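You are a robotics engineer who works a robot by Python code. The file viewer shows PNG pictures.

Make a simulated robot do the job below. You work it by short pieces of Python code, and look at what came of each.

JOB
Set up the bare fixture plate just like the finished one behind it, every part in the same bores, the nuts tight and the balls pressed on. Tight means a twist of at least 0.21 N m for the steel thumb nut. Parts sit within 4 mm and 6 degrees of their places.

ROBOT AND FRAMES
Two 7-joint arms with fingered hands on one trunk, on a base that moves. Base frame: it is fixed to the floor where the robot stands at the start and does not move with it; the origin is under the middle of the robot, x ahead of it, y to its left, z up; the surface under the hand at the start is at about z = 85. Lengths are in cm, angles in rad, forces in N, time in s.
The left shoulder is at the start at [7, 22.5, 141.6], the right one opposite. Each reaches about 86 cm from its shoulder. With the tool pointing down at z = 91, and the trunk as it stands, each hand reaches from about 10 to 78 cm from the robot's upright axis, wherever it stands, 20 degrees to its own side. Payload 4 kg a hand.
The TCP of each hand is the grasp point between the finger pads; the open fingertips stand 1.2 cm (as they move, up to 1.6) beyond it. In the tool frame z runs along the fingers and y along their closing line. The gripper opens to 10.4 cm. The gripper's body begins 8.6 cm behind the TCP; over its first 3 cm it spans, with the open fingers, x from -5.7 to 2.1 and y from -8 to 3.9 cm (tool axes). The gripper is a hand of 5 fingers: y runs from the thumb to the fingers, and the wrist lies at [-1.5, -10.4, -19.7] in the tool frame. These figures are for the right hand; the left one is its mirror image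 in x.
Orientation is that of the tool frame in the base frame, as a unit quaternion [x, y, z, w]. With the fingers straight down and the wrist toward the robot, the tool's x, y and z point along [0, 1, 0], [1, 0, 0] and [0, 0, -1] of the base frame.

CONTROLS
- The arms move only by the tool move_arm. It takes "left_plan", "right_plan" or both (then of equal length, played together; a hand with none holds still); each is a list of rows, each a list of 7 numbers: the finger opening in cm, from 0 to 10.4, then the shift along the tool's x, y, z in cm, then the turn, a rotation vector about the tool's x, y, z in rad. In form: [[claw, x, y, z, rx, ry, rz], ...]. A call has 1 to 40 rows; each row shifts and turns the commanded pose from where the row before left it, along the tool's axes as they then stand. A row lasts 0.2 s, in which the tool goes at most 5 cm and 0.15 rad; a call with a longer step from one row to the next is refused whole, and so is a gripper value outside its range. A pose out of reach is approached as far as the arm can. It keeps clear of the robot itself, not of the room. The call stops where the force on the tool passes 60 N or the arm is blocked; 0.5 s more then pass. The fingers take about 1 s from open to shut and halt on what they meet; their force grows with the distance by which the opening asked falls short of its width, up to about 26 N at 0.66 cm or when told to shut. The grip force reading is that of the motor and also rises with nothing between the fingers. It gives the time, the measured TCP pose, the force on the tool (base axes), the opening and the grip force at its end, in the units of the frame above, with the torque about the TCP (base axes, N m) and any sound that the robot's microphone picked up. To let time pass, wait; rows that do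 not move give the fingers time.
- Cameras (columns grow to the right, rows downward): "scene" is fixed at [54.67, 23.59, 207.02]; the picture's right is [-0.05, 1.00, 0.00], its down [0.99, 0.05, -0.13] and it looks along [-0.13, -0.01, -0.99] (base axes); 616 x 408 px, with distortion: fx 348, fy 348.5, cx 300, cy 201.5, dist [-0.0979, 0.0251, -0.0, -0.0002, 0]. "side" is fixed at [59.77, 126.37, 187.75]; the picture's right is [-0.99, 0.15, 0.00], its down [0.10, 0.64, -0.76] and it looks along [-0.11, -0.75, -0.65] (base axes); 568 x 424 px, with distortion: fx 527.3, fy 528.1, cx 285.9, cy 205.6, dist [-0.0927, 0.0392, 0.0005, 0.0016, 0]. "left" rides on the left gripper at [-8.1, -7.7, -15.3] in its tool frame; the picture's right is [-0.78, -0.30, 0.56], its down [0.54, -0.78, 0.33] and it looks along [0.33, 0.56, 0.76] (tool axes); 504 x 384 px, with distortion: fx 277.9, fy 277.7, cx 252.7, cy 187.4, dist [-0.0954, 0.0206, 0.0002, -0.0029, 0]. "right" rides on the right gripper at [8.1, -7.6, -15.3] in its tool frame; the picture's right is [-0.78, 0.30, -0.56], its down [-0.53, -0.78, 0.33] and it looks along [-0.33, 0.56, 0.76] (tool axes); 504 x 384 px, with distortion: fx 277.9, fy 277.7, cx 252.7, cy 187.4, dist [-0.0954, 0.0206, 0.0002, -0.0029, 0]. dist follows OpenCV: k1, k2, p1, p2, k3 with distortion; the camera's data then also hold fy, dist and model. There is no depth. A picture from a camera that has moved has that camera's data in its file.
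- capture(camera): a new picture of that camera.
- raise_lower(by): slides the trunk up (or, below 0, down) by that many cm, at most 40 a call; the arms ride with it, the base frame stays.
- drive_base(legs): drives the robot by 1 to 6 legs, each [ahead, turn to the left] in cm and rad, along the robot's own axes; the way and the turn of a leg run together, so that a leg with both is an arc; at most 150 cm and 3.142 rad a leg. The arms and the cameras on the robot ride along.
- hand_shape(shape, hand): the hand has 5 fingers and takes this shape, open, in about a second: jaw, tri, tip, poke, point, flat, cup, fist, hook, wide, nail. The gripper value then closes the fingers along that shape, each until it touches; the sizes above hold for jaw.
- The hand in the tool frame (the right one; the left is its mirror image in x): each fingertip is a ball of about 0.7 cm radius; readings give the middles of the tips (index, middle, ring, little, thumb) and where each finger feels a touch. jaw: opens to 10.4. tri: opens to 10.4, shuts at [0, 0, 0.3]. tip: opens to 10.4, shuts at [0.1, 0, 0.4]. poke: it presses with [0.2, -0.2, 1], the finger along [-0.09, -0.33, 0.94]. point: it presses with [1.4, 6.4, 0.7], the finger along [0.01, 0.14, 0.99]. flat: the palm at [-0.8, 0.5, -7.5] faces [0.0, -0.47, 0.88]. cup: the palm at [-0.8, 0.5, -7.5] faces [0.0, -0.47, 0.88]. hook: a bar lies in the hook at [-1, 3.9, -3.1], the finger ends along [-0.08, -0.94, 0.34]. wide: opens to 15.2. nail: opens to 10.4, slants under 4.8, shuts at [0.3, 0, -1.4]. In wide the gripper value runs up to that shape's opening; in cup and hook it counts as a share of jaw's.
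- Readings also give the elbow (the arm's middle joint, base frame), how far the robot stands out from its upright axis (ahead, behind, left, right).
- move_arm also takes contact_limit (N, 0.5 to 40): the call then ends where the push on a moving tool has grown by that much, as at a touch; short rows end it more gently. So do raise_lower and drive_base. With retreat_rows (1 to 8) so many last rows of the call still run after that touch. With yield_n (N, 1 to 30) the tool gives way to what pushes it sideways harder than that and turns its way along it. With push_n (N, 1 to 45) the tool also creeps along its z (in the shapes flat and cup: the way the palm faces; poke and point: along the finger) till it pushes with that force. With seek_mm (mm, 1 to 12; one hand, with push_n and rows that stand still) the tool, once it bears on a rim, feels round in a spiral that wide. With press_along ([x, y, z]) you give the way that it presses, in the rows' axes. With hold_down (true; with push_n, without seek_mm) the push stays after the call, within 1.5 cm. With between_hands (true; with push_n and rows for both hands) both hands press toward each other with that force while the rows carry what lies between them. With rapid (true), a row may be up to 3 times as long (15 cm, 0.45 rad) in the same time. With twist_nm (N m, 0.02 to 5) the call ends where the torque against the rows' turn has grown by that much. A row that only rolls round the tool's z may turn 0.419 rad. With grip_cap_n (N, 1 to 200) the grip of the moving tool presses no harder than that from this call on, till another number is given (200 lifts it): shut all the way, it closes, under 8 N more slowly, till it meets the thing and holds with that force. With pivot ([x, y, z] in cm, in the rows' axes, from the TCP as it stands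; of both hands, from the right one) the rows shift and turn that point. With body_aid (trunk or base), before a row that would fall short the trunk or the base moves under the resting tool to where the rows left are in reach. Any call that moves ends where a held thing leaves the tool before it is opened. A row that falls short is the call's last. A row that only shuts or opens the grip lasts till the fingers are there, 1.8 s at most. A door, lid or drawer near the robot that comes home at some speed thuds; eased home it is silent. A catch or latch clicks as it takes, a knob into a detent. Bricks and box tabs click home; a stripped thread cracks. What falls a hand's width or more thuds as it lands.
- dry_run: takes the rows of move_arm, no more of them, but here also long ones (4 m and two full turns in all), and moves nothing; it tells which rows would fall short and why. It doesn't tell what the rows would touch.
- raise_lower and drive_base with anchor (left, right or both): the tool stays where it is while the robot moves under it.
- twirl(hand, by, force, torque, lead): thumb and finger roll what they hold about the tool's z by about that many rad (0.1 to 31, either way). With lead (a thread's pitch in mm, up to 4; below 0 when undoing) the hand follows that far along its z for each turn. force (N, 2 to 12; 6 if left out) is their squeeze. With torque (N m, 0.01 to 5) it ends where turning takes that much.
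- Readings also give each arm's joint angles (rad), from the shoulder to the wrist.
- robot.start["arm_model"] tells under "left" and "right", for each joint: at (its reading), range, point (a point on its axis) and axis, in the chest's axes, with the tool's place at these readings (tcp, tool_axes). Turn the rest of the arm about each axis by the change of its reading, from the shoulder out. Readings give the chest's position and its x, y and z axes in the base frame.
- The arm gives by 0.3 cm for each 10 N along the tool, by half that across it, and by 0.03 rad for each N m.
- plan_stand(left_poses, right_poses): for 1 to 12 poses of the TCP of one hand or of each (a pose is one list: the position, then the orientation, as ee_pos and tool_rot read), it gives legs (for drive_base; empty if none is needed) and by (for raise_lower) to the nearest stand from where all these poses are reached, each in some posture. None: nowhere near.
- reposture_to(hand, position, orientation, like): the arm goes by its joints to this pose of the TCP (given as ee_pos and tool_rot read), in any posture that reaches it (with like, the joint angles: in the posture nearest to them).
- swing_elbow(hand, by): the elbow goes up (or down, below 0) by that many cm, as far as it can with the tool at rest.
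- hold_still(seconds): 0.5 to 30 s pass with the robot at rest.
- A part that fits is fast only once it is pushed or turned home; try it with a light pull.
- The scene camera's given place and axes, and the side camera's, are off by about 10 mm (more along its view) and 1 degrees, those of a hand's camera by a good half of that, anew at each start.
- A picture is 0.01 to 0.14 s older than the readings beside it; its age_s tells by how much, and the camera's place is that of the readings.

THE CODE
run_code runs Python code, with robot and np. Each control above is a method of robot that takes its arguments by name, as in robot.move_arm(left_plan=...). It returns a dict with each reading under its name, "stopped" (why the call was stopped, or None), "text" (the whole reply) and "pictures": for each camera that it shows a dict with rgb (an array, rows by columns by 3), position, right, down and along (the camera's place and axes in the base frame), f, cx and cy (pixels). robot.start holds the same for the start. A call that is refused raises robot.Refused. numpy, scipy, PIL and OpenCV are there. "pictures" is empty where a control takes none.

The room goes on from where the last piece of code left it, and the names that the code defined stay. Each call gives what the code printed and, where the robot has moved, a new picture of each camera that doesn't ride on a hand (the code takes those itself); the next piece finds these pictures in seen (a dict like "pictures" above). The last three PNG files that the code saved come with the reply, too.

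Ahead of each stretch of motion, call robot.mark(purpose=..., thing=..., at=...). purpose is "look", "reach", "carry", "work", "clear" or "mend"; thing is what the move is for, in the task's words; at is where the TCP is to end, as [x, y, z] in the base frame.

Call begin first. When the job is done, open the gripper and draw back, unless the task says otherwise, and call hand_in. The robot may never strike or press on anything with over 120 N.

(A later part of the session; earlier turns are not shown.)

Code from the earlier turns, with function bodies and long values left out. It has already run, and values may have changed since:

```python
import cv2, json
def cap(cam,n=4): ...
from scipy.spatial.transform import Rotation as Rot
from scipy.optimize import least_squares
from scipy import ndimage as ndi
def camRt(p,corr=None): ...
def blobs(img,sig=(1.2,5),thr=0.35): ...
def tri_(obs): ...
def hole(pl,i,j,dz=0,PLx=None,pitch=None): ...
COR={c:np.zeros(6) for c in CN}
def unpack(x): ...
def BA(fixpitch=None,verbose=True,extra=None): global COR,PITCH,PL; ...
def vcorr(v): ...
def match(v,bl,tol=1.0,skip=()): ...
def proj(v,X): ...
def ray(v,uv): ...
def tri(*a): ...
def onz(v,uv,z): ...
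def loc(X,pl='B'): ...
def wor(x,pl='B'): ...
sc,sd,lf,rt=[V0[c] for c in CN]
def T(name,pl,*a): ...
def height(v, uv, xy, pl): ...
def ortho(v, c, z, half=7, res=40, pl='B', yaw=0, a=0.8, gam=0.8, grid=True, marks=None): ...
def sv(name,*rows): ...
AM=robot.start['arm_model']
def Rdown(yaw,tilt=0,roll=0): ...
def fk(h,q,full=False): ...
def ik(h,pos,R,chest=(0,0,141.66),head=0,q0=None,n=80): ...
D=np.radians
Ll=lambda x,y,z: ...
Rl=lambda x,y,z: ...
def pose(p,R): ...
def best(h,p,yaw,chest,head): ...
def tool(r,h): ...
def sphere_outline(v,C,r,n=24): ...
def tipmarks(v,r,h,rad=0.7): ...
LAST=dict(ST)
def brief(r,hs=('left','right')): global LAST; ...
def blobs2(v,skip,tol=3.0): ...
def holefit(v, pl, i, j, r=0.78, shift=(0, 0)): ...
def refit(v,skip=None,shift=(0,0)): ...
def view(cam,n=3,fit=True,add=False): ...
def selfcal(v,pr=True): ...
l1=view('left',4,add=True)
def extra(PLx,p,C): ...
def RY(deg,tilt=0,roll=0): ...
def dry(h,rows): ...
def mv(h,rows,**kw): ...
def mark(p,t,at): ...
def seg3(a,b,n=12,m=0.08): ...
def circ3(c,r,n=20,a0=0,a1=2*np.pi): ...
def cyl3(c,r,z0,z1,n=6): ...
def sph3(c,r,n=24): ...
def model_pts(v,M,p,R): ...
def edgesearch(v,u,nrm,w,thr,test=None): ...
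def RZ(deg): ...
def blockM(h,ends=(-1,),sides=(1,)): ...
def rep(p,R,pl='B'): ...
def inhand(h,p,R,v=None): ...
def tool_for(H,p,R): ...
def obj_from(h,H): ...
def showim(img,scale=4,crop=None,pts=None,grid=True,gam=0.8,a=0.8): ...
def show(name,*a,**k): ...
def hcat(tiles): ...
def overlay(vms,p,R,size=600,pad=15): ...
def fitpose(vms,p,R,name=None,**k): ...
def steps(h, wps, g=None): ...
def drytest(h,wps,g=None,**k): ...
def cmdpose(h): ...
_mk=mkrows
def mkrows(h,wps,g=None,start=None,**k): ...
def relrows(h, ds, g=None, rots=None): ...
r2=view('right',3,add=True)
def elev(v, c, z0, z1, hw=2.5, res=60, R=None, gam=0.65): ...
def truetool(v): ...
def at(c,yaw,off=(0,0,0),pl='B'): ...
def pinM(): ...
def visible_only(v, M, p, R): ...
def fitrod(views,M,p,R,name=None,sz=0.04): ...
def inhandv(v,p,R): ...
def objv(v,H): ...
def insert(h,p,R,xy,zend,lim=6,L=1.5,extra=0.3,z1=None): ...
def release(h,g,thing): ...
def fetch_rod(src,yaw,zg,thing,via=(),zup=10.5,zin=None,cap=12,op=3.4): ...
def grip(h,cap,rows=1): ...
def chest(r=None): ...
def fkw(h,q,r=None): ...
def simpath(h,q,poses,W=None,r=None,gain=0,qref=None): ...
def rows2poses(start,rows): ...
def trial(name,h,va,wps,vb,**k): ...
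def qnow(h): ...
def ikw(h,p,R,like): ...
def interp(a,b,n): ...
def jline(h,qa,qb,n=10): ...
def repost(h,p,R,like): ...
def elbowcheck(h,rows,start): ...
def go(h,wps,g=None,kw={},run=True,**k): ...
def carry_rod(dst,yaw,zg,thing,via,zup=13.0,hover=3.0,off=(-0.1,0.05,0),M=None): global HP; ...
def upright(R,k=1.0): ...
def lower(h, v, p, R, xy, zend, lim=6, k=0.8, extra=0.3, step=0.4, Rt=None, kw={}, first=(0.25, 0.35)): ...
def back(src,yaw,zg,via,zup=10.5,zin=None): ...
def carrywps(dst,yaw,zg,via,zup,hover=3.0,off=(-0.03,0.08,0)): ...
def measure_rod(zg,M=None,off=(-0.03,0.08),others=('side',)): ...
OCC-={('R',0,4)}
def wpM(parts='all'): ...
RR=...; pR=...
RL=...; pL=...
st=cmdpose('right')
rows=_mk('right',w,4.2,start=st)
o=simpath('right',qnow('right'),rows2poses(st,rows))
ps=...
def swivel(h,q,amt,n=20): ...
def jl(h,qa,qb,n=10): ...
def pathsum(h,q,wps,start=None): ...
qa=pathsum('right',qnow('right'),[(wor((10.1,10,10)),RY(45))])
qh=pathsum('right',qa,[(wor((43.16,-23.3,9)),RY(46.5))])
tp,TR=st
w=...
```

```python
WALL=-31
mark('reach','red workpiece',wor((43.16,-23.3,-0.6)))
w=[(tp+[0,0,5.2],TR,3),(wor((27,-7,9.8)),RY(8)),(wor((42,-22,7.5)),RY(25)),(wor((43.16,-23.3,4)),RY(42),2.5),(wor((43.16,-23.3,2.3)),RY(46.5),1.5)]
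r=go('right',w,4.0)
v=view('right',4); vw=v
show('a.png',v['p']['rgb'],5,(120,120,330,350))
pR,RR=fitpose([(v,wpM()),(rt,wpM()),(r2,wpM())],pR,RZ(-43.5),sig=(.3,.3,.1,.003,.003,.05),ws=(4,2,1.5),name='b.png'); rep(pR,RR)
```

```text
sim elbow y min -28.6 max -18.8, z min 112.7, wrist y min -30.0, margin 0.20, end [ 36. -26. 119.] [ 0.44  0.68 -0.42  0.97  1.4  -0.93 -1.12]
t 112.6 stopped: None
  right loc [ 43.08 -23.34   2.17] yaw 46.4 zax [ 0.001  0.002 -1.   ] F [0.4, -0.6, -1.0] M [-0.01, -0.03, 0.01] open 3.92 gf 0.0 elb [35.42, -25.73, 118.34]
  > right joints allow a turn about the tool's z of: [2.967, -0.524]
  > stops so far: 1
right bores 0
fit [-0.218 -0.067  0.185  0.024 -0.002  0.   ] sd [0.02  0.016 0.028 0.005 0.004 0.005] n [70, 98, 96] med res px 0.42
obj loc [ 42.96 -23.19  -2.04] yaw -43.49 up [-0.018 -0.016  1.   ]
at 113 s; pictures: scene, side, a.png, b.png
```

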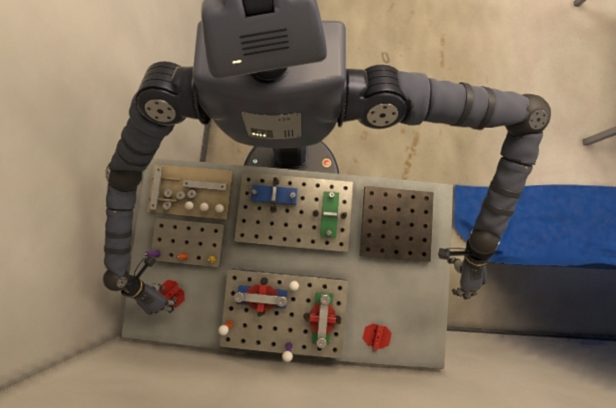

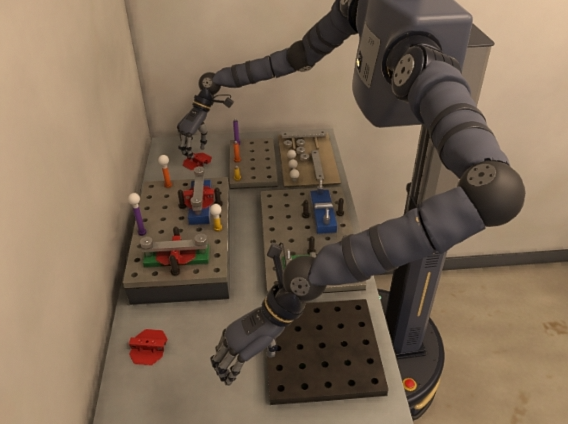

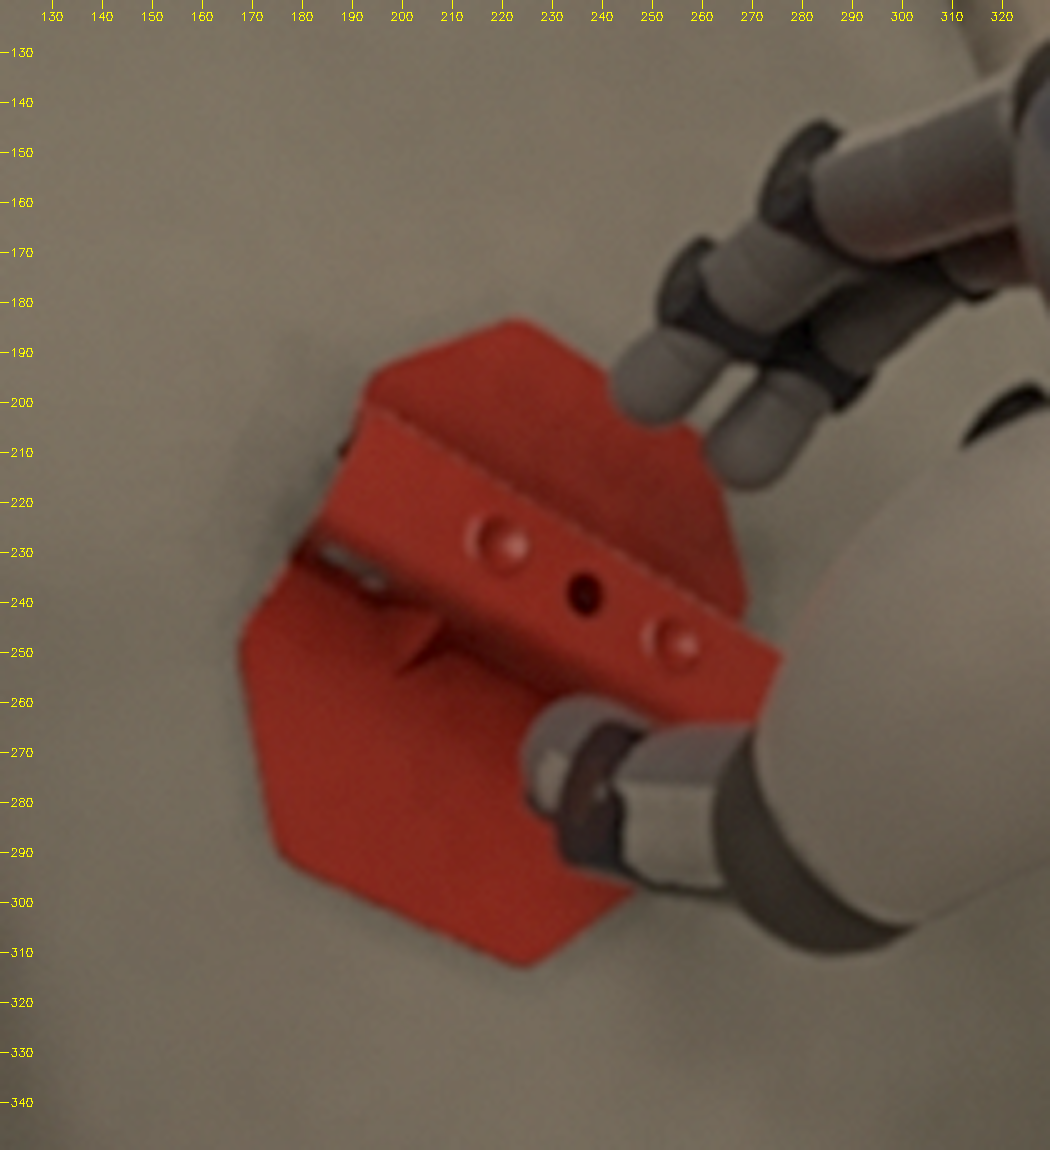

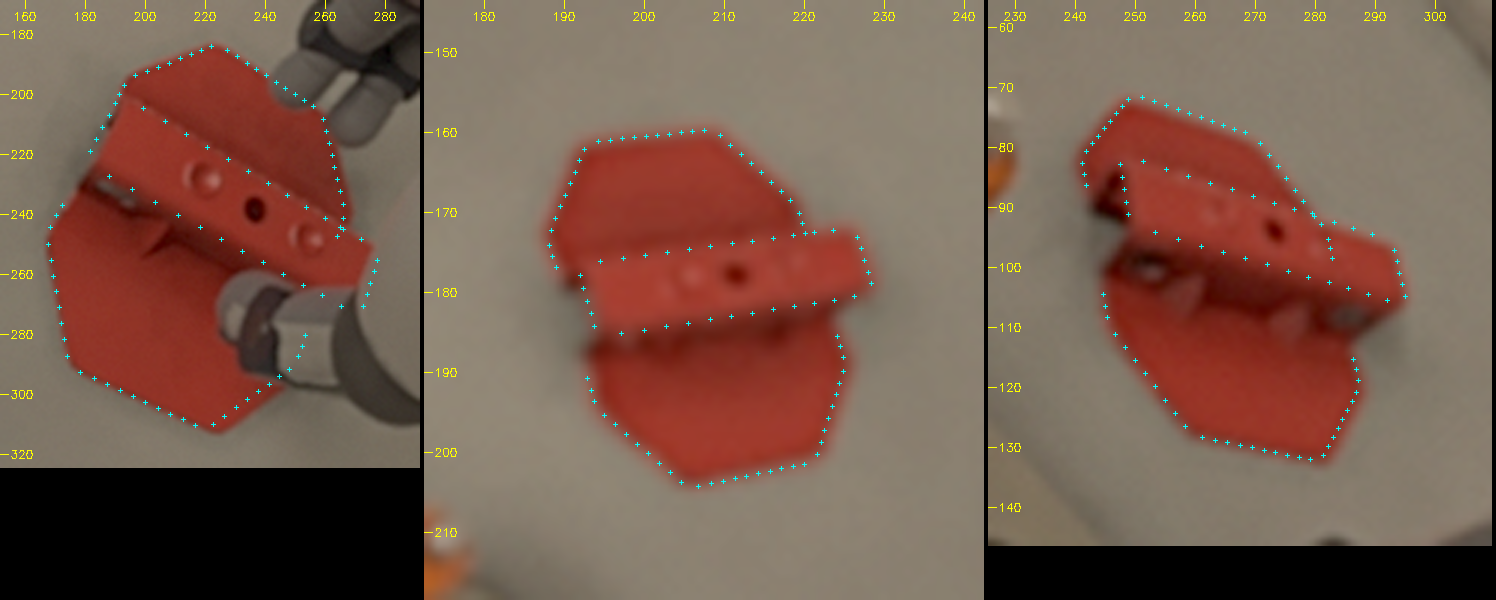

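```python
def shapefit(views,p,R,x0):
    # free shape parameters, piece flat on the table
    def MM(x):
        hl,hl2,hw,ht,a1,b1,a2,b2,sh=x; M=[]
        for s in(1,-1):
            M+=seg3((-hl2,s*hw,ht),(hl,s*hw,ht),12)
            for e in(1,-1):
                M+=seg3((sh+e*a1,s*b1,.1),(sh+e*a2,s*b2,.1),8)+seg3((sh+e*a1,s*1.3,.1),(sh+e*a1,s*b1,.1),3,.2)
            M+=seg3((sh-a2,s*b2,.1),(sh+a2,s*b2,.1),10)
        M+=seg3((hl,-hw,ht),(hl,hw,ht),6,.15)+seg3((-hl2,-hw,ht),(-hl2,hw,ht),6,.15)+circ3((0,0,ht),0.29,10)
        return M
    x=np.r_[x0,0,0,0,0,np.zeros(2*len(views))]; n=len(x0)
    def U(x,k):
        v=views[k]; return model_pts(v,MM(x[:n]),p+x[n:n+3],Rot.from_euler('z',x[n+3]).as_matrix()@R)
    for w in (3,2,1.5):
        E=[]
        for k,v in enumerate(views):
            u,nn=U(x,k); u=u+x[n+4+2*k:n+6+2*k]; E.append((*edgesearch(v,u,nn,w,4),nn))
        def f(x):
            r=[x[n+4:]/1.0*3]
            for k,(e,ok,nn) in enumerate(E): r.append(((U(x,k)[0]+x[n+4+2*k:n+6+2*k]-e)*nn).sum(1)[ok]/0.5)
            return np.concatenate(r)
        x=least_squares(f,x,loss='soft_l1',max_nfev=10).x
    return x,MM(x[:n]),p+x[n:n+3],Rot.from_euler('z',x[n+3]).as_matrix()@R
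x,MW,pp,RRr=shapefit([vw,rt,r2,sc,sd],wor((43.05,-23.25,-2.1)),RZ(-43.5),[4.1,4.1,0.95,1.9,3.75,2.3,1.9,4.75,0]); print(x); rep(pp,RRr)
x2,MW2,pp2,RR2=shapefit([l1,sc,sd,lf],wor((50.8,50.34,-2.1)),RZ(-9),[4.1,4.1,0.95,1.9,3.75,2.3,1.9,4.75,0]); print(x2); rep(pp2,RR2)
l=loc(pp)
sv('a.png',[ortho(vw,l,l[2]+x[3],5.5,60,yaw=D(-43.5)),ortho(vw,l,l[2]+.1,5.5,60,yaw=D(-43.5))])
```

```text
[ 4.062  4.155  0.966  1.973  3.852  2.533  2.068  4.801 -0.046  0.037 -0.066  0.058  0.007  0.16  -0.069 -0.312 -0.018 -0.658  0.494 -0.013  0.322 -0.389
  0.457]
obj loc [ 43.09 -23.31  -2.04] yaw -43.12 up [0. 0. 1.]
[ 4.1    4.406  0.962  2.002  3.885  2.43   2.074  4.815  0.004  0.058  0.02  -0.144  0.001  0.06   0.101 -0.108 -0.044  0.093 -0.148 -0.053 -0.137]
obj loc [50.86 50.36 -2.24] yaw -8.97 up [0. 0. 1.]
at 113 s; pictures: a.png
```

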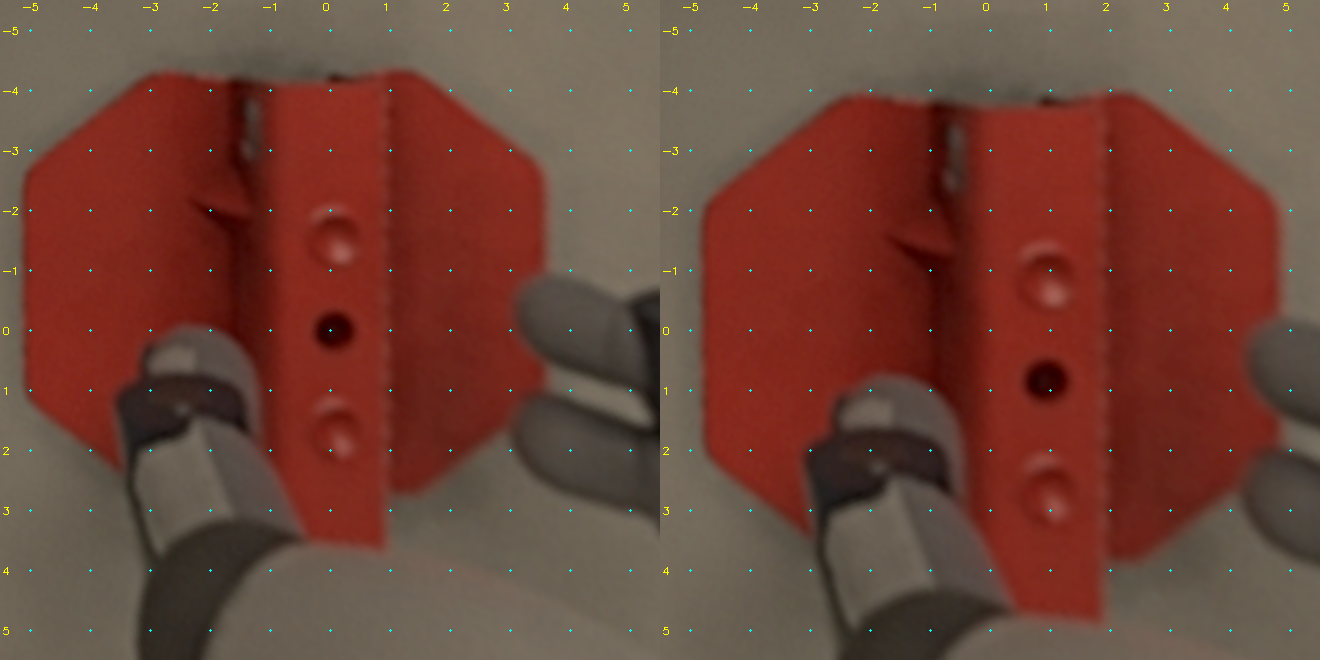

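```python
def wpM():
    hl,hw,ht,a1,b1,a2,b2=4.15,0.965,2.0,3.86,2.5,2.07,4.8; M=[]
    for s in(1,-1):
        M+=seg3((-hl,s*hw,ht),(hl,s*hw,ht),14)+seg3((s*hl,-hw,ht),(s*hl,hw,ht),6,.15)
        for e in(1,-1): M+=seg3((e*a1,s*b1,.1),(e*a2,s*b2,.1),10)+seg3((e*a1,s*1.3,.1),(e*a1,s*b1,.1),4,.2)
        M+=seg3((-a2,s*b2,.1),(a2,s*b2,.1),12)
    return M+circ3((0,0,ht),0.31,10)
def redtest(a,b):
    f=lambda c:c[0]>1.7*c[1]
    return f(a)!=f(b) or (f(a) and f(b))
r=mv('right',relrows('right',[(0.02,0.03,-0.6),(0,0,-0.7),(0,0,-0.6),(0,0,-0.5),(0,0,-0.3)],rots=[(0,0,D(0.4))]),contact_limit=4)
grip('right',12)
v=view('right',3); show('a.png',v['p']['rgb'],5,(120,120,330,350))
p,R=fitpose([(v,wpM())],pp,RRr,sig=(.3,.3,.1,.03,.03,.05),ws=(4,2,1.5),name='b.png',test=redtest); rep(p,R); print(inhandv(v,p,R))
```

```text
t 114.1 stopped: None
  right loc [ 43.24 -23.13  -0.49] yaw 46.8 zax [-0.002  0.005 -1.   ] F [-0.4, 0.3, -0.1] M [-0.01, 0.02, 0.01] open 3.92 gf 0.0 elb [36.86, -23.89, 117.94]
  > right joints allow a turn about the tool's z of: [2.793, -0.349]
  > stops so far: 1
t 115.8 stopped: None
  right loc [ 43.22 -23.18  -0.48] yaw 46.8 zax [-0.001  0.003 -1.   ] F [-0.4, 0.2, 0.1] M [0.0, 0.0, -0.02] open 1.51 gf 12.2 elb [36.7, -24.44, 117.85]
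  > left_mean force: [-0.03, -0.14, -0.13]
  > right_mean force: [0.25, 0.01, 0.13]
  > right_touch: [[0.82, 0.72, 0.33], [-0.82, 0.82, 0.39], -, -, [-0.04, -1.15, 0.24]]
  > right joints allow a turn about the tool's z of: [2.793, -0.349]
  > stops so far: 1
[[0.92, 1.15, 0.36], [-0.81, 1.29, 0.37], [-2.47, -0.76, -6.01], [-3.68, -0.83, -6.61], [0.03, -1.84, 0.31]]
right bores 0
fit [-0.008 -0.266  0.16   0.003  0.001  0.021] sd [0.013 0.012 0.025 0.004 0.006 0.004] n [94] med res px 0.21
obj loc [ 42.9  -23.5   -1.88] yaw -41.89 up [-0.001 -0.003  1.   ]
(array([ 0.008, -0.451,  1.402]), array([[-1.   ,  0.023,  0.001],
       [ 0.023,  1.   , -0.002],
       [-0.001, -0.001, -1.   ]]))
at 116 s; pictures: scene, side, a.png, b.png
```

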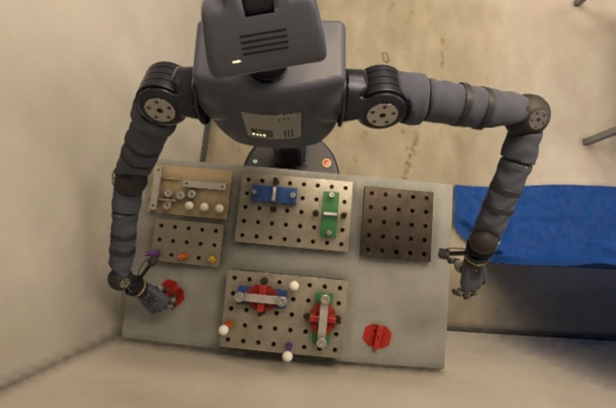

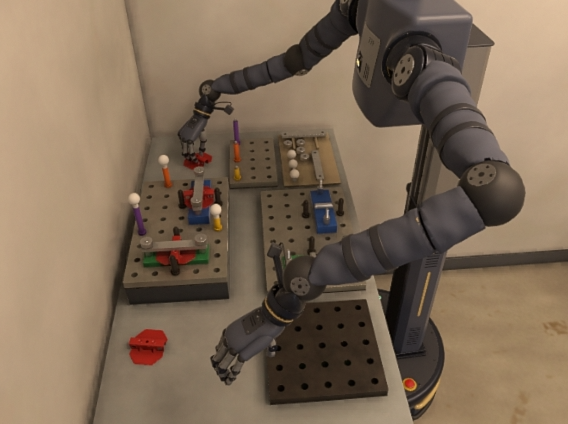

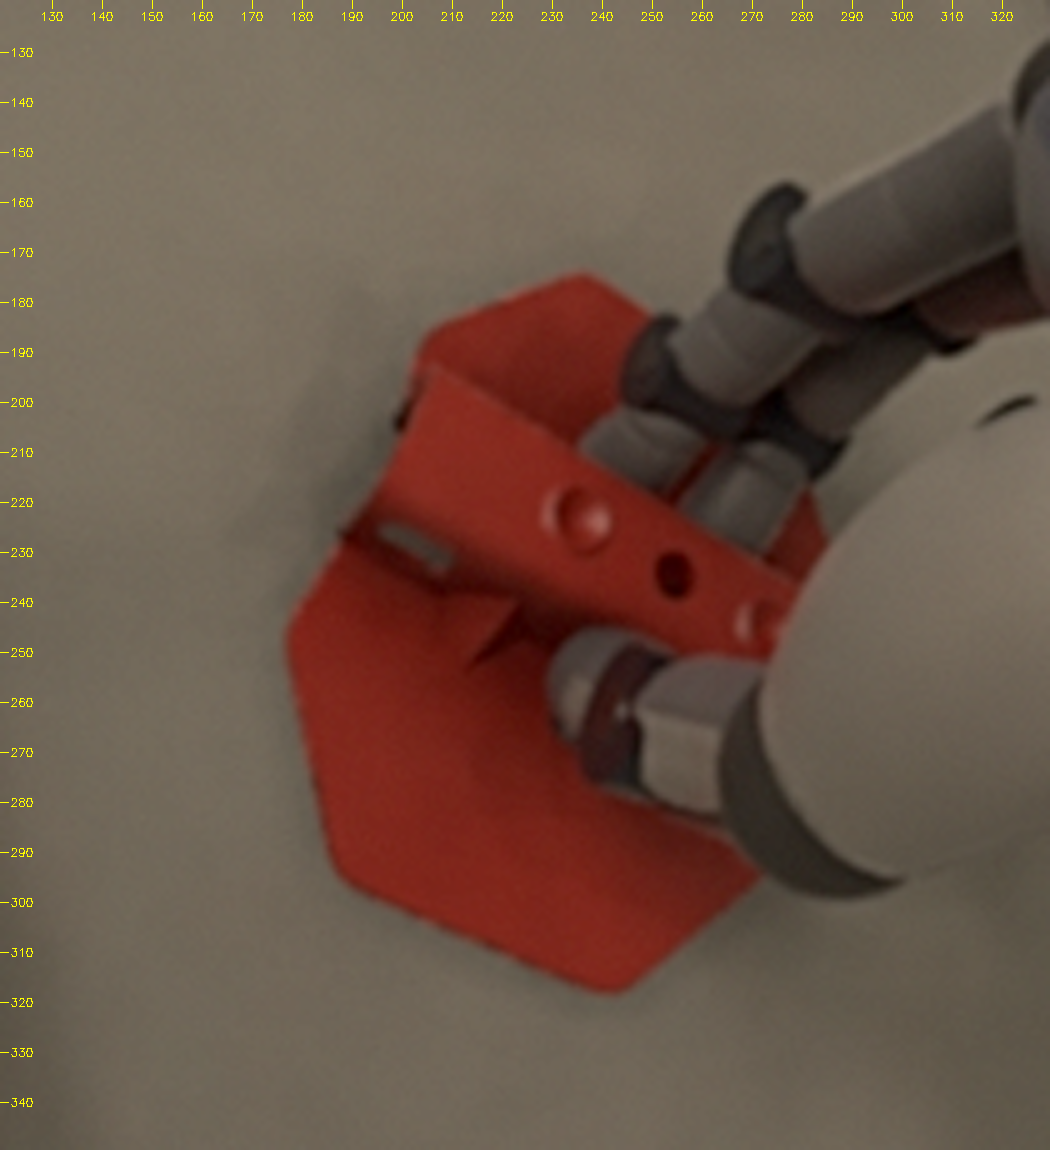

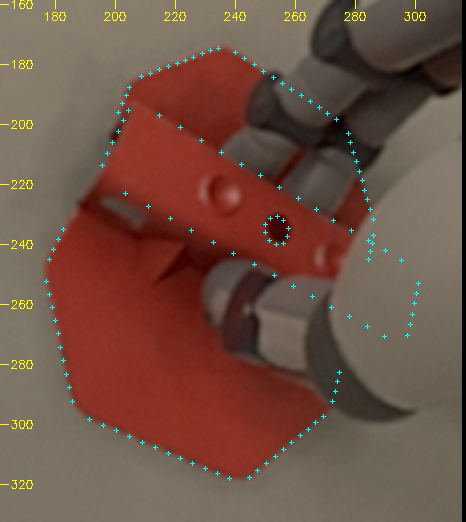

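```python
BA(5.0,extra=extra)
vg=v
p,R=fitpose([(v,wpM())],pp,RRr,sig=(.3,.3,.1,.03,.03,.05),ws=(6,4,2,1.5),test=redtest); rep(p,R); HW=inhandv(v,p,R); print(HW[0])
HW=(np.array([0,-0.27,1.55]),HW[1])
c=tool_for(HW,wor((5,10,6.2)),RZ(0)); c=(c[0],RY(88.7))
mark('carry','red workpiece',c[0]-[0,0,3.4])
tp,TR=tool(LAST,'right')
w=[(tp+[0,0,3],TR,1.5),(wor((40,-19,9)),RY(18)),(wor((27,-7,10.5)),RY(10)),(wor((11,6,11)),RY(60)),(c[0]+[0,0,3],c[1]),(c[0],c[1],1.5)]
r=go('right',w)
v=view('right',3,add=True); s=view('side',3)
p,R=fitpose([(v,wpM()),(s,wpM())],*objv(v,HW),sig=(.3,.3,.2,.03,.03,.05),ws=(4,2,1.5),name='b.png',test=redtest); rep(p,R); print(inhandv(v,p,R)[0])
show('a.png',v['p']['rgb'],4,(90,110,400,384))
```

```text
B [29.715  3.888 87.186 -0.055] [0.03  0.027 0.082 0.001]
F [64.163  2.006 93.179 -0.055] [0.031 0.03  0.083 0.001]
L [33.144 48.284 87.182 -0.055] [0.03  0.029 0.083 0.001]
R [ 47.562 -26.626  87.186  -0.055] [0.043 0.031 0.084 0.001]
pitch 5.000004135953621 9.998984454977131e-05
scene [ 0.391 -0.822 -2.689  0.007 -0.002  0.017]
side [-0.431  0.409  0.246  0.009 -0.018 -0.006]
left [-0.229  0.798  1.004  0.007  0.007  0.   ]
right [ 0.138  0.448 -0.101  0.003 -0.003  0.002]
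[('scene', 71, 0.07), ('side', 67, 0.08), ('left', 31, 0.08), ('right', 15, 0.11), ('left', 12, 0.11), ('right', 17, 0.08), ('left', 33, 0.07), ('left', 14, 0.09), ('left', 14, 0.15), ('left', 9, 0.08), ('left', 13, 0.08), ('left', 20, 0.11), ('right', 17, 0.08), ('right', 8, 0.05), ('right', 7, 0.06), ('right', 18, 0.07), ('right', 17, 0.07), ('right', 22, 0.12), ('right', 16, 0.09), ('right', 15, 0.12)]
fit [-0.015 -0.22   0.119  0.002  0.001  0.022] sd [0.013 0.013 0.025 0.004 0.006 0.004] n [93] med res px 0.24
obj loc [ 42.84 -23.47  -1.93] yaw -41.95 up [-0.001 -0.002  1.   ]
[ 0.014 -0.406  1.443]
  sim elbow y min -28.8 max -24.4, z min 114.6, wrist y min -29.9, margin 0.16, end [ 24. -25. 115.] [ 0.    0.68 -1.07  2.24  0.52 -1.01 -0.36]
t 121.0 stopped: None
  right loc [ 4.93 10.36  7.7 ] yaw 88.8 zax [-0.004  0.002 -1.   ] F [0.6, -0.1, -1.0] M [0.01, 0.03, -0.03] open 1.27 gf 11.1 elb [23.36, -24.95, 114.54]
  > right_touch: [[0.88, 0.78, 0.46], [-0.82, 0.73, 0.42], -, -, [0.08, -1.2, 0.28]]
  > right joints allow a turn about the tool's z of: [1.571, -4.189]
  > stops so far: 1
right bores 12 rms before 0.31 after 0.11 d [-0.022 -0.005 -0.003 -0.001  0.002  0.   ]
fit [-0.147 -0.079 -0.164  0.001 -0.003 -0.004] sd [0.015 0.013 0.025 0.005 0.005 0.005] n [92, 90] med res px 0.50
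obj loc [ 4.78 10.    6.  ] yaw -0.20 up [-0.002 -0.005  1.   ]
[ 0.145 -0.352  1.715]
at 121 s; pictures: scene, side, b.png, a.png
```

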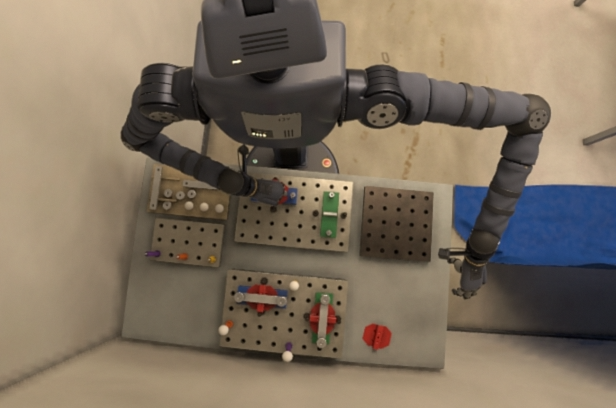

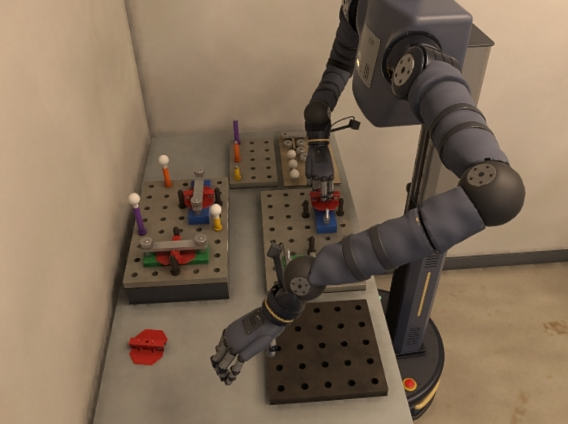

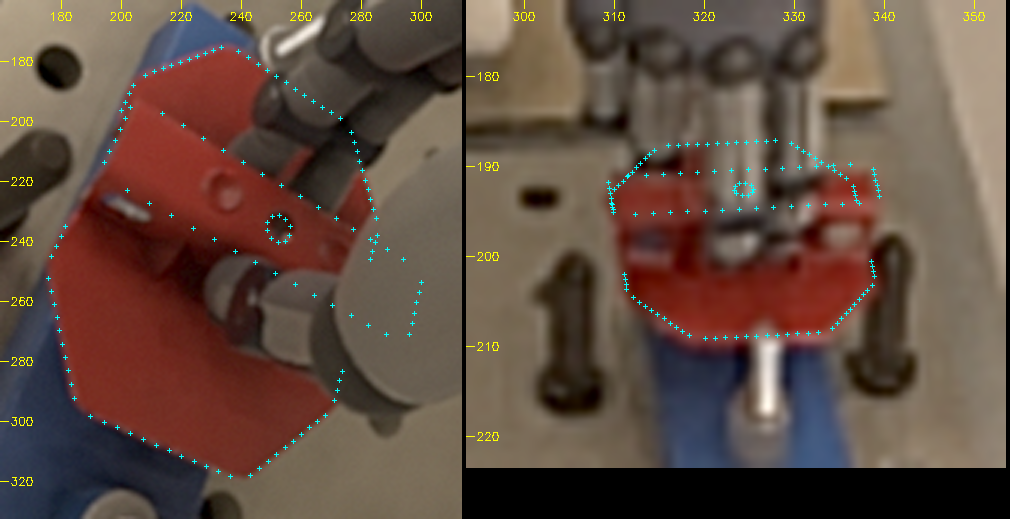

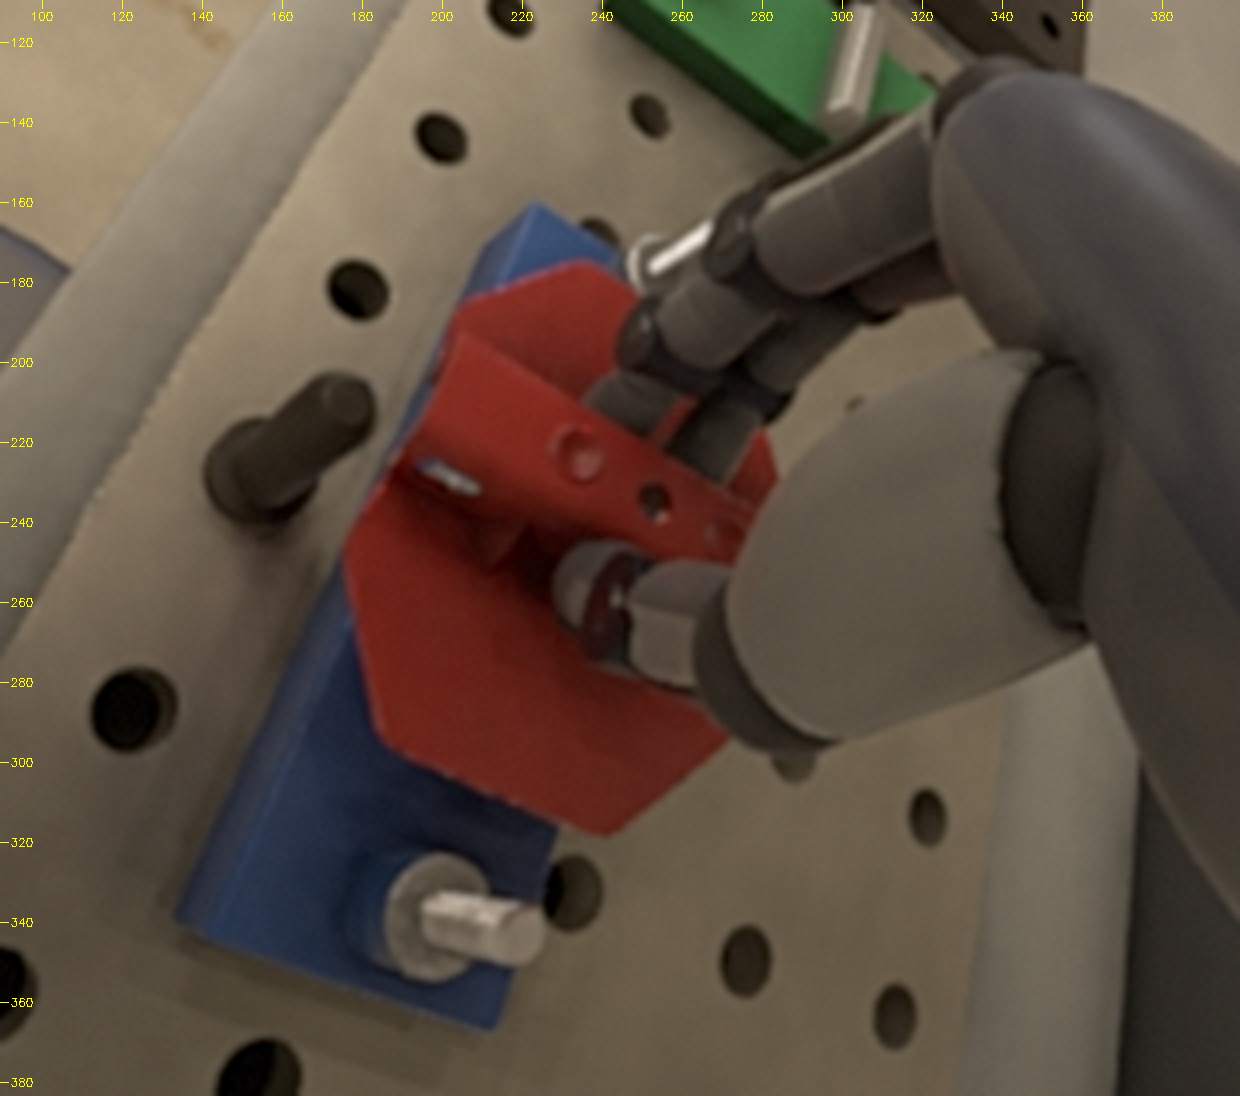

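```python
pa,Ra=fitpose([(v,wpM())],p,R,sig=(.3,.3,.2,.03,.03,.05),ws=(4,3,2,1.5),name='a.png',test=redtest); rep(pa,Ra); print(inhandv(v,pa,Ra)[0])
pb,Rb=fitpose([(s,wpM())],pa,Ra,sig=(.3,.3,.01,.003,.003,.003),ws=(2,1.5),name='b.png',test=lambda a,b:(a[0]>1.7*a[1])!=(b[0]>1.7*b[1])); rep(pb,Rb)
for c in ((0,10,0),(10,10,0)):
    q,Q=fitrod([v,s] if c[0]==0 else [s],pinM(),wor(c),RZ(0)); rep(q,Q)
q,Q=fitpose([(v,blockM(2.8,(-1,),(1,)))],wor((5,10,0)),RZ(90),sig=(.2,.2,.01,.002,.002,.02),ws=(3,2,1.5),name='c.png'); rep(q,Q)
```

```text
fit [-0.079 -0.036  0.117 -0.001 -0.     0.005] sd [0.015 0.013 0.029 0.004 0.005 0.004] n [94] med res px 0.30
obj loc [4.7  9.97 6.11] yaw 0.08 up [-0.003 -0.003  1.   ]
[ 0.224 -0.39   1.598]
fit [ 0.255  0.435 -0.    -0.001 -0.001 -0.   ] sd [0.033 0.061 0.01  0.004 0.003 0.003] n [81] med res px 0.29
obj loc [ 4.95 10.4   6.12] yaw 0.07 up [-0.003 -0.002  1.   ]
fit [ 0.007  0.027  0.007 -0.012  0.007 -0.   ] sd [0.017 0.023 0.031 0.008 0.005 0.001] n [52, 52] med res px 0.26
obj loc [ 0.01 10.03  0.01] yaw -0.00 up [0.007 0.012 1.   ]
fit [ 0.064  0.097 -0.003  0.011 -0.     0.   ] sd [0.049 0.099 0.04  0.029 0.017 0.001] n [51] med res px 0.15
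obj loc [10.06 10.1  -0.  ] yaw -0.00 up [-0.    -0.011  1.   ]
fit [ 0.064 -0.032 -0.001  0.    -0.012  0.008] sd [0.02  0.011 0.01  0.002 0.004 0.002] n [78] med res px 0.29
obj loc [ 5.03 10.06 -0.  ] yaw 90.45 up [ 0.    -0.012  1.   ]
at 121 s; pictures: a.png, b.png, c.png
```

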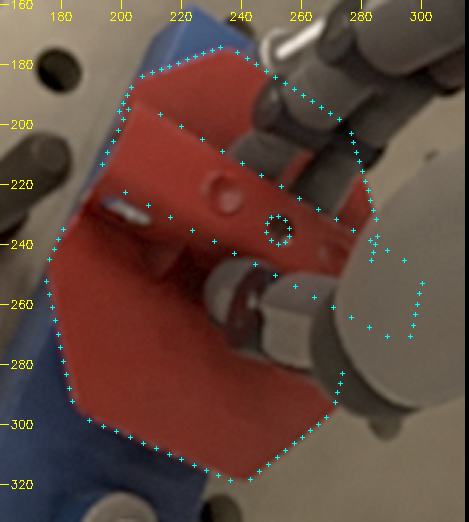

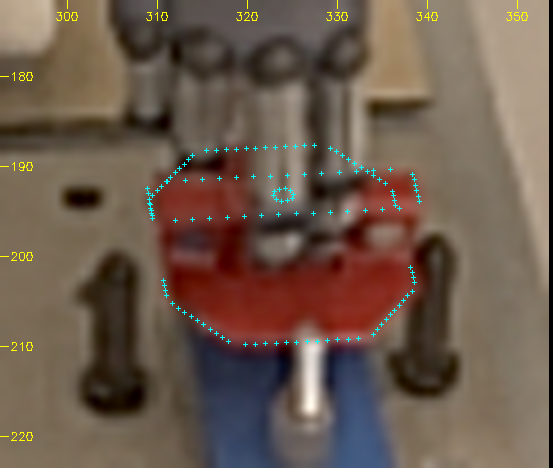

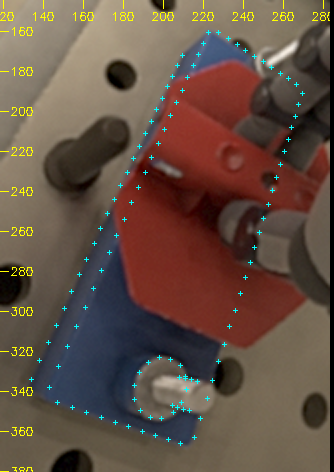

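```python
r=mv('right',relrows('right',[(0.17,-0.02,-0.25)]+[(0,0,-0.4)]*6+[(0,0,-0.25)]*4,rots=[(0,0,D(0.2))]),contact_limit=5)
v=view('right',3); s=view('side',3)
p,R=fitpose([(v,wpM())],wor((5,10,2.9)),RZ(0),sig=(.3,.3,.2,.03,.03,.05),ws=(5,3,2,1.5),test=redtest); rep(p,R); print(inhandv(v,p,R)[0])
sv('a.png',hcat([showim(v['p']['rgb'],4,(110,130,330,384)),showim(s['p']['rgb'],10,(290,175,355,235))]))
```

```text
t 123.8 stopped: stopped in row 11 (right hand): the force on the tool changed by as much as was asked; the commanded pose now lies on the row's line, as far along as the tool got
  right loc [ 5.03 10.26  4.63] yaw 88.8 zax [-0.004  0.004 -1.   ] F [0.8, -1.1, -0.5] M [0.01, 0.02, -0.03] open 1.25 gf 12.2 elb [22.74, -24.83, 114.49]
  > right_touch: [[0.89, 0.68, 0.44], [-0.91, 0.83, 0.42], -, -, [-0.01, -1.24, 0.29]]
  > right joints allow a turn about the tool's z of: [1.396, -4.189]
  > stops so far: 1
  > stopped in row 11 (right hand): the force on the tool changed by as much as was asked; the commanded pose now lies on the row's line, as far along as the tool got
right bores 14 rms before 0.66 after 0.08 d [-0.103  0.109  0.059  0.     0.002  0.001]
fit [-0.057 -0.033  0.122  0.001  0.016 -0.011] sd [0.017 0.014 0.031 0.005 0.007 0.005] n [94] med res px 0.41
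obj loc [4.94 9.97 3.02] yaw -0.61 up [ 0.016 -0.001  1.   ]
[ 0.107 -0.239  1.497]
at 124 s; pictures: scene, side, a.png
```

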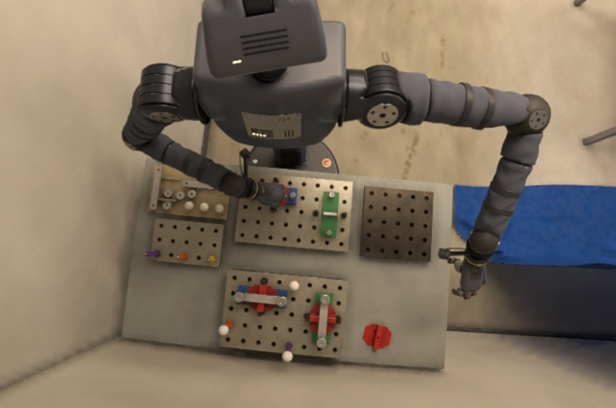

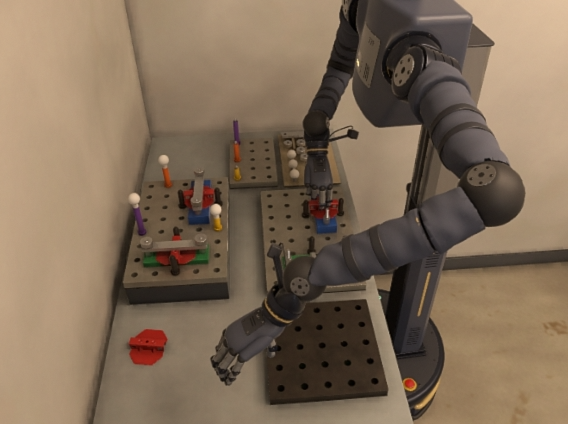

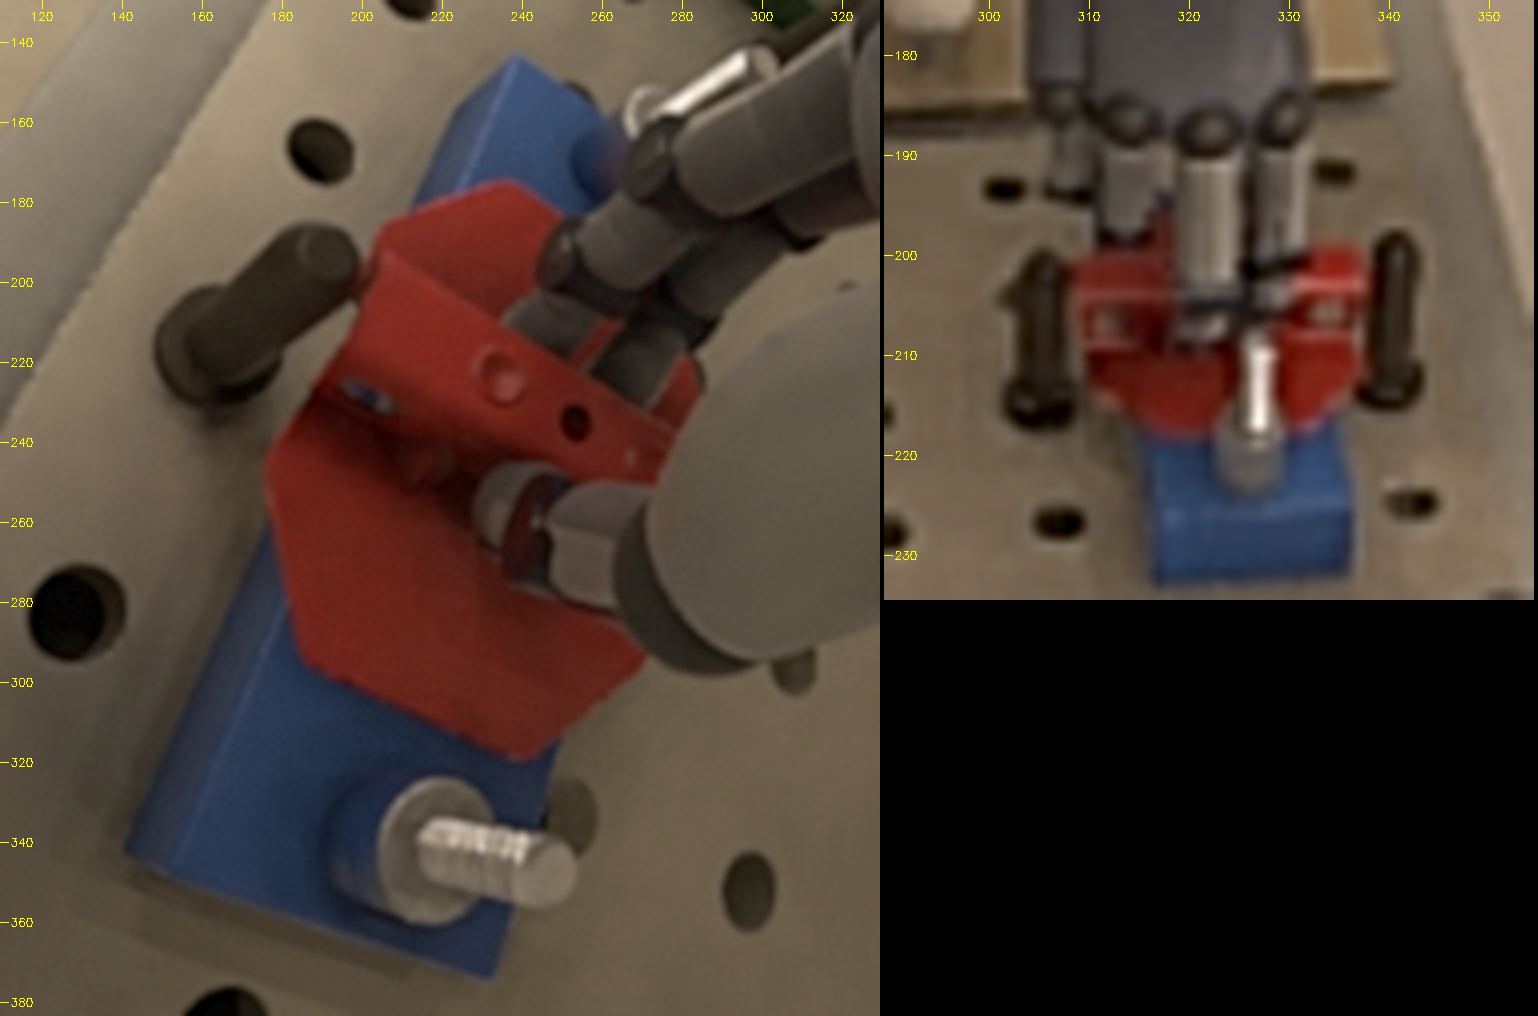

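```python
release('right',3.2,'red workpiece')
print(qnow('left'))
def withchest(dz):
    r=dict(LAST); c=list(r['chest position']); c[2]+=dz; r['chest position']=c; return r
def ikr(h,p,R,like,r=None):
    c,hd=chest(r); q,e,mg,el=ik(h,p,R,c,hd,q0=like,n=120); return q,e,mg,el
for dz in (-13,-15,-17):
    q,e,mg,el=ikr('left',wor((50.86,50.36,-0.6)),RY(81),[0.8,0.0,0.0,0.8,-1.2,-1.0,1.2],withchest(dz)); print(dz,q.round(2),round(e,2),round(mg,2),el.round(0))
qb,e,mg,el=ikr('left',wor((50.86,50.36,19)),RY(81),[0.8,0.0,0.0,0.8,-1.2,-1.0,1.2]); print(qb.round(2),e,mg,el)
jl('left',qnow('left'),qb)
st=cmdpose('left')
w=[(wor((50.86,50.36,19)),RY(81))]
pathsum('left',qnow('left'),w,st); go('left',w,run=False)
```

```text
t 125.3 stopped: None
  right loc [ 5.03 10.27  4.62] yaw 88.8 zax [-0.004  0.004 -1.   ] F [-0.1, -0.3, 0.1] M [0.0, 0.01, 0.0] open 3.05 gf 0.0 elb [22.74, -24.83, 114.49]
  > left_mean force: [0.04, -0.06, -0.01]
  > right_mean force: [0.13, 0.04, -0.02]
  > right joints allow a turn about the tool's z of: [1.396, -4.189]
  > stops so far: 1
[ 0.415  1.55  -0.967  1.702  0.981 -0.466  0.742]
-13 [ 0.88  0.01  0.05  0.67 -0.66 -1.39  1.37] 0.0 0.41 [ 49.  40. 109.]
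-15 [ 0.87  0.01  0.06  0.74 -0.67 -1.44  1.33] 0.0 0.41 [ 49.  40. 107.]
-17 [ 0.87 -0.    0.08  0.81 -0.68 -1.49  1.28] 0.0 0.4 [ 49.  39. 105.]
[ 0.88 -0.02  0.12  0.87 -0.72 -1.54  1.22] 1.0048591735576161e-14 0.3815145429246396 [ 48.846  38.922 122.32 ]
  0.0 tcp [27.1 68.  16.9] tilt 0 elbow [ 23.6  72.  140.1] wrist [ 50.   69.7 123.9]
  0.1 tcp [33.6 67.9 18.2] tilt 6 elbow [ 26.1  71.3 135.8] wrist [ 54.7  68.  124. ]
  0.2 tcp [39.3 68.  20.1] tilt 12 elbow [ 28.9  69.8 131.8] wrist [ 58.9  66.2 124.6]
  0.3 tcp [43.9 68.2 22.2] tilt 16 elbow [ 31.9  67.7 128.4] wrist [ 62.6  64.4 125.4]
  0.4 tcp [47.5 68.4 23.9] tilt 20 elbow [ 34.9  64.9 125.6] wrist [ 65.9  62.5 126.2]
  0.5 tcp [49.9 68.2 24.8] tilt 21 elbow [ 38.   61.5 123.4] wrist [ 68.8  60.5 126.8]
  0.6 tcp [51.3 67.2 24.8] tilt 20 elbow [ 40.9  57.6 121.9] wrist [ 71.5  58.2 127.1]
  0.7 tcp [52.1 65.1 23.8] tilt 17 elbow [ 43.6  53.3 121. ] wrist [ 74.   55.3 127. ]
  0.8 tcp [52.2 61.7 22.2] tilt 12 elbow [ 45.8  48.7 120.9] wrist [ 76.2  51.7 126.7]
  0.9 tcp [51.8 56.7 20.5] tilt 7 elbow [ 47.6  43.9 121.3] wrist [ 78.1  47.1 126.3]
  1.0 tcp [50.9 50.4 19. ] tilt 0 elbow [ 48.8  38.9 122.3] wrist [ 79.6  41.5 125.9]
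   elbow y 49.9..71.9 zmin 125.4 margin 0.37 end [ 50.  50. 127.] [ 1.05  0.37 -0.91  0.87  0.28 -1.64  1.66]
  sim elbow y min 49.9 max 71.9, z min 125.4, wrist y min 41.5, margin 0.37, end [ 50.  50. 127.] [ 1.05  0.37 -0.91  0.87  0.28 -1.64  1.66]
   11 rows every row is in reach
at 125 s; pictures: scene, side
```

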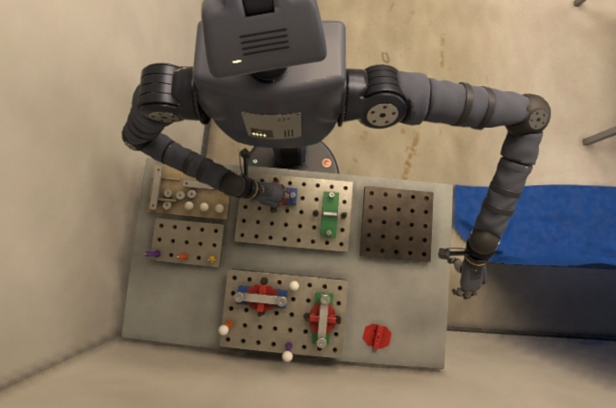

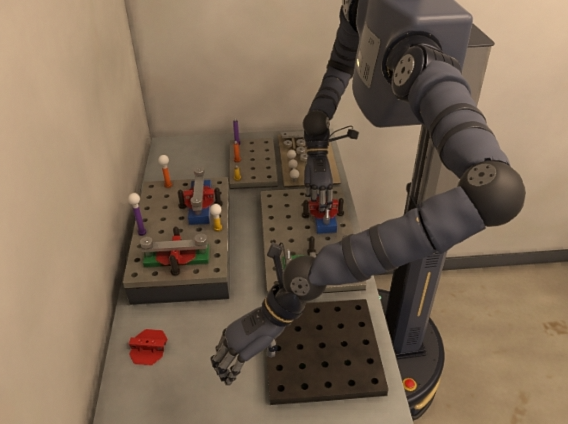

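```python
def azi(obs):
    A=[];b=[]
    for v,uv in obs:
        t,d=ray(v,uv); t=loc(t); d=RZ(0).T@d[0]; n=np.array([-d[1],d[0]]); n/=np.linalg.norm(n); A.append(n);b.append(n@t[:2])
    x=np.linalg.lstsq(np.array(A),np.array(b),rcond=None)[0]; return x,np.array(A)@x-b
def darkline(v,p0,p1,n=6,w=8):
    g=cv2.GaussianBlur(v['p']['rgb'].astype(np.float32).mean(2),(0,0),1); p0=np.array(p0,float);p1=np.array(p1,float); d=(p1-p0)/np.linalg.norm(p1-p0); nn=np.array([-d[1],d[0]]); out=[]
    for s in np.linspace(0,1,n):
        c=p0+s*(p1-p0); ts=np.arange(-w,w,0.25); I=np.mean([ndi.map_coordinates(g,[(c+k*d)[1]+ts*nn[1],(c+k*d)[0]+ts*nn[0]],order=1) for k in range(-3,4)],0); out.append((v,c+ts[I.argmin()]*nn))
    return out
o=darkline(sd,(149,122),(132,10))+darkline(sc,(100,343),(10,380))+darkline(rt,(390,130),(495,70))+darkline(r2,(400,132),(495,83))
print(azi(o))
sv('a.png',hcat([showim(l1['p']['rgb'],4,(190,110,400,260)),showim(sc['p']['rgb'],6,(340,320,470,408))]))
print('cam housing'); show('b.png',cap('scene',3)['rgb'],8,(425,225,505,310))
c=camRt(cap('left',1),COR['left'])[1]; print(proj(sc,c),proj(sc,c+[0,2,0]))
```

```text
(array([ 61.586, -44.233]), array([ 0.167,  0.13 ,  0.083,  0.19 ,  0.121,  0.046, -0.316, -0.075, -0.16 , -0.166, -0.169, -0.109, -0.016, -0.019,  0.028,  0.031, -0.047,  0.041,  0.022,
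       -0.011,  0.007,  0.108,  0.124,  0.101]))
cam housing
[[444.235 255.498]] [[451.581 255.686]]
at 125 s; pictures: a.png, b.png
```

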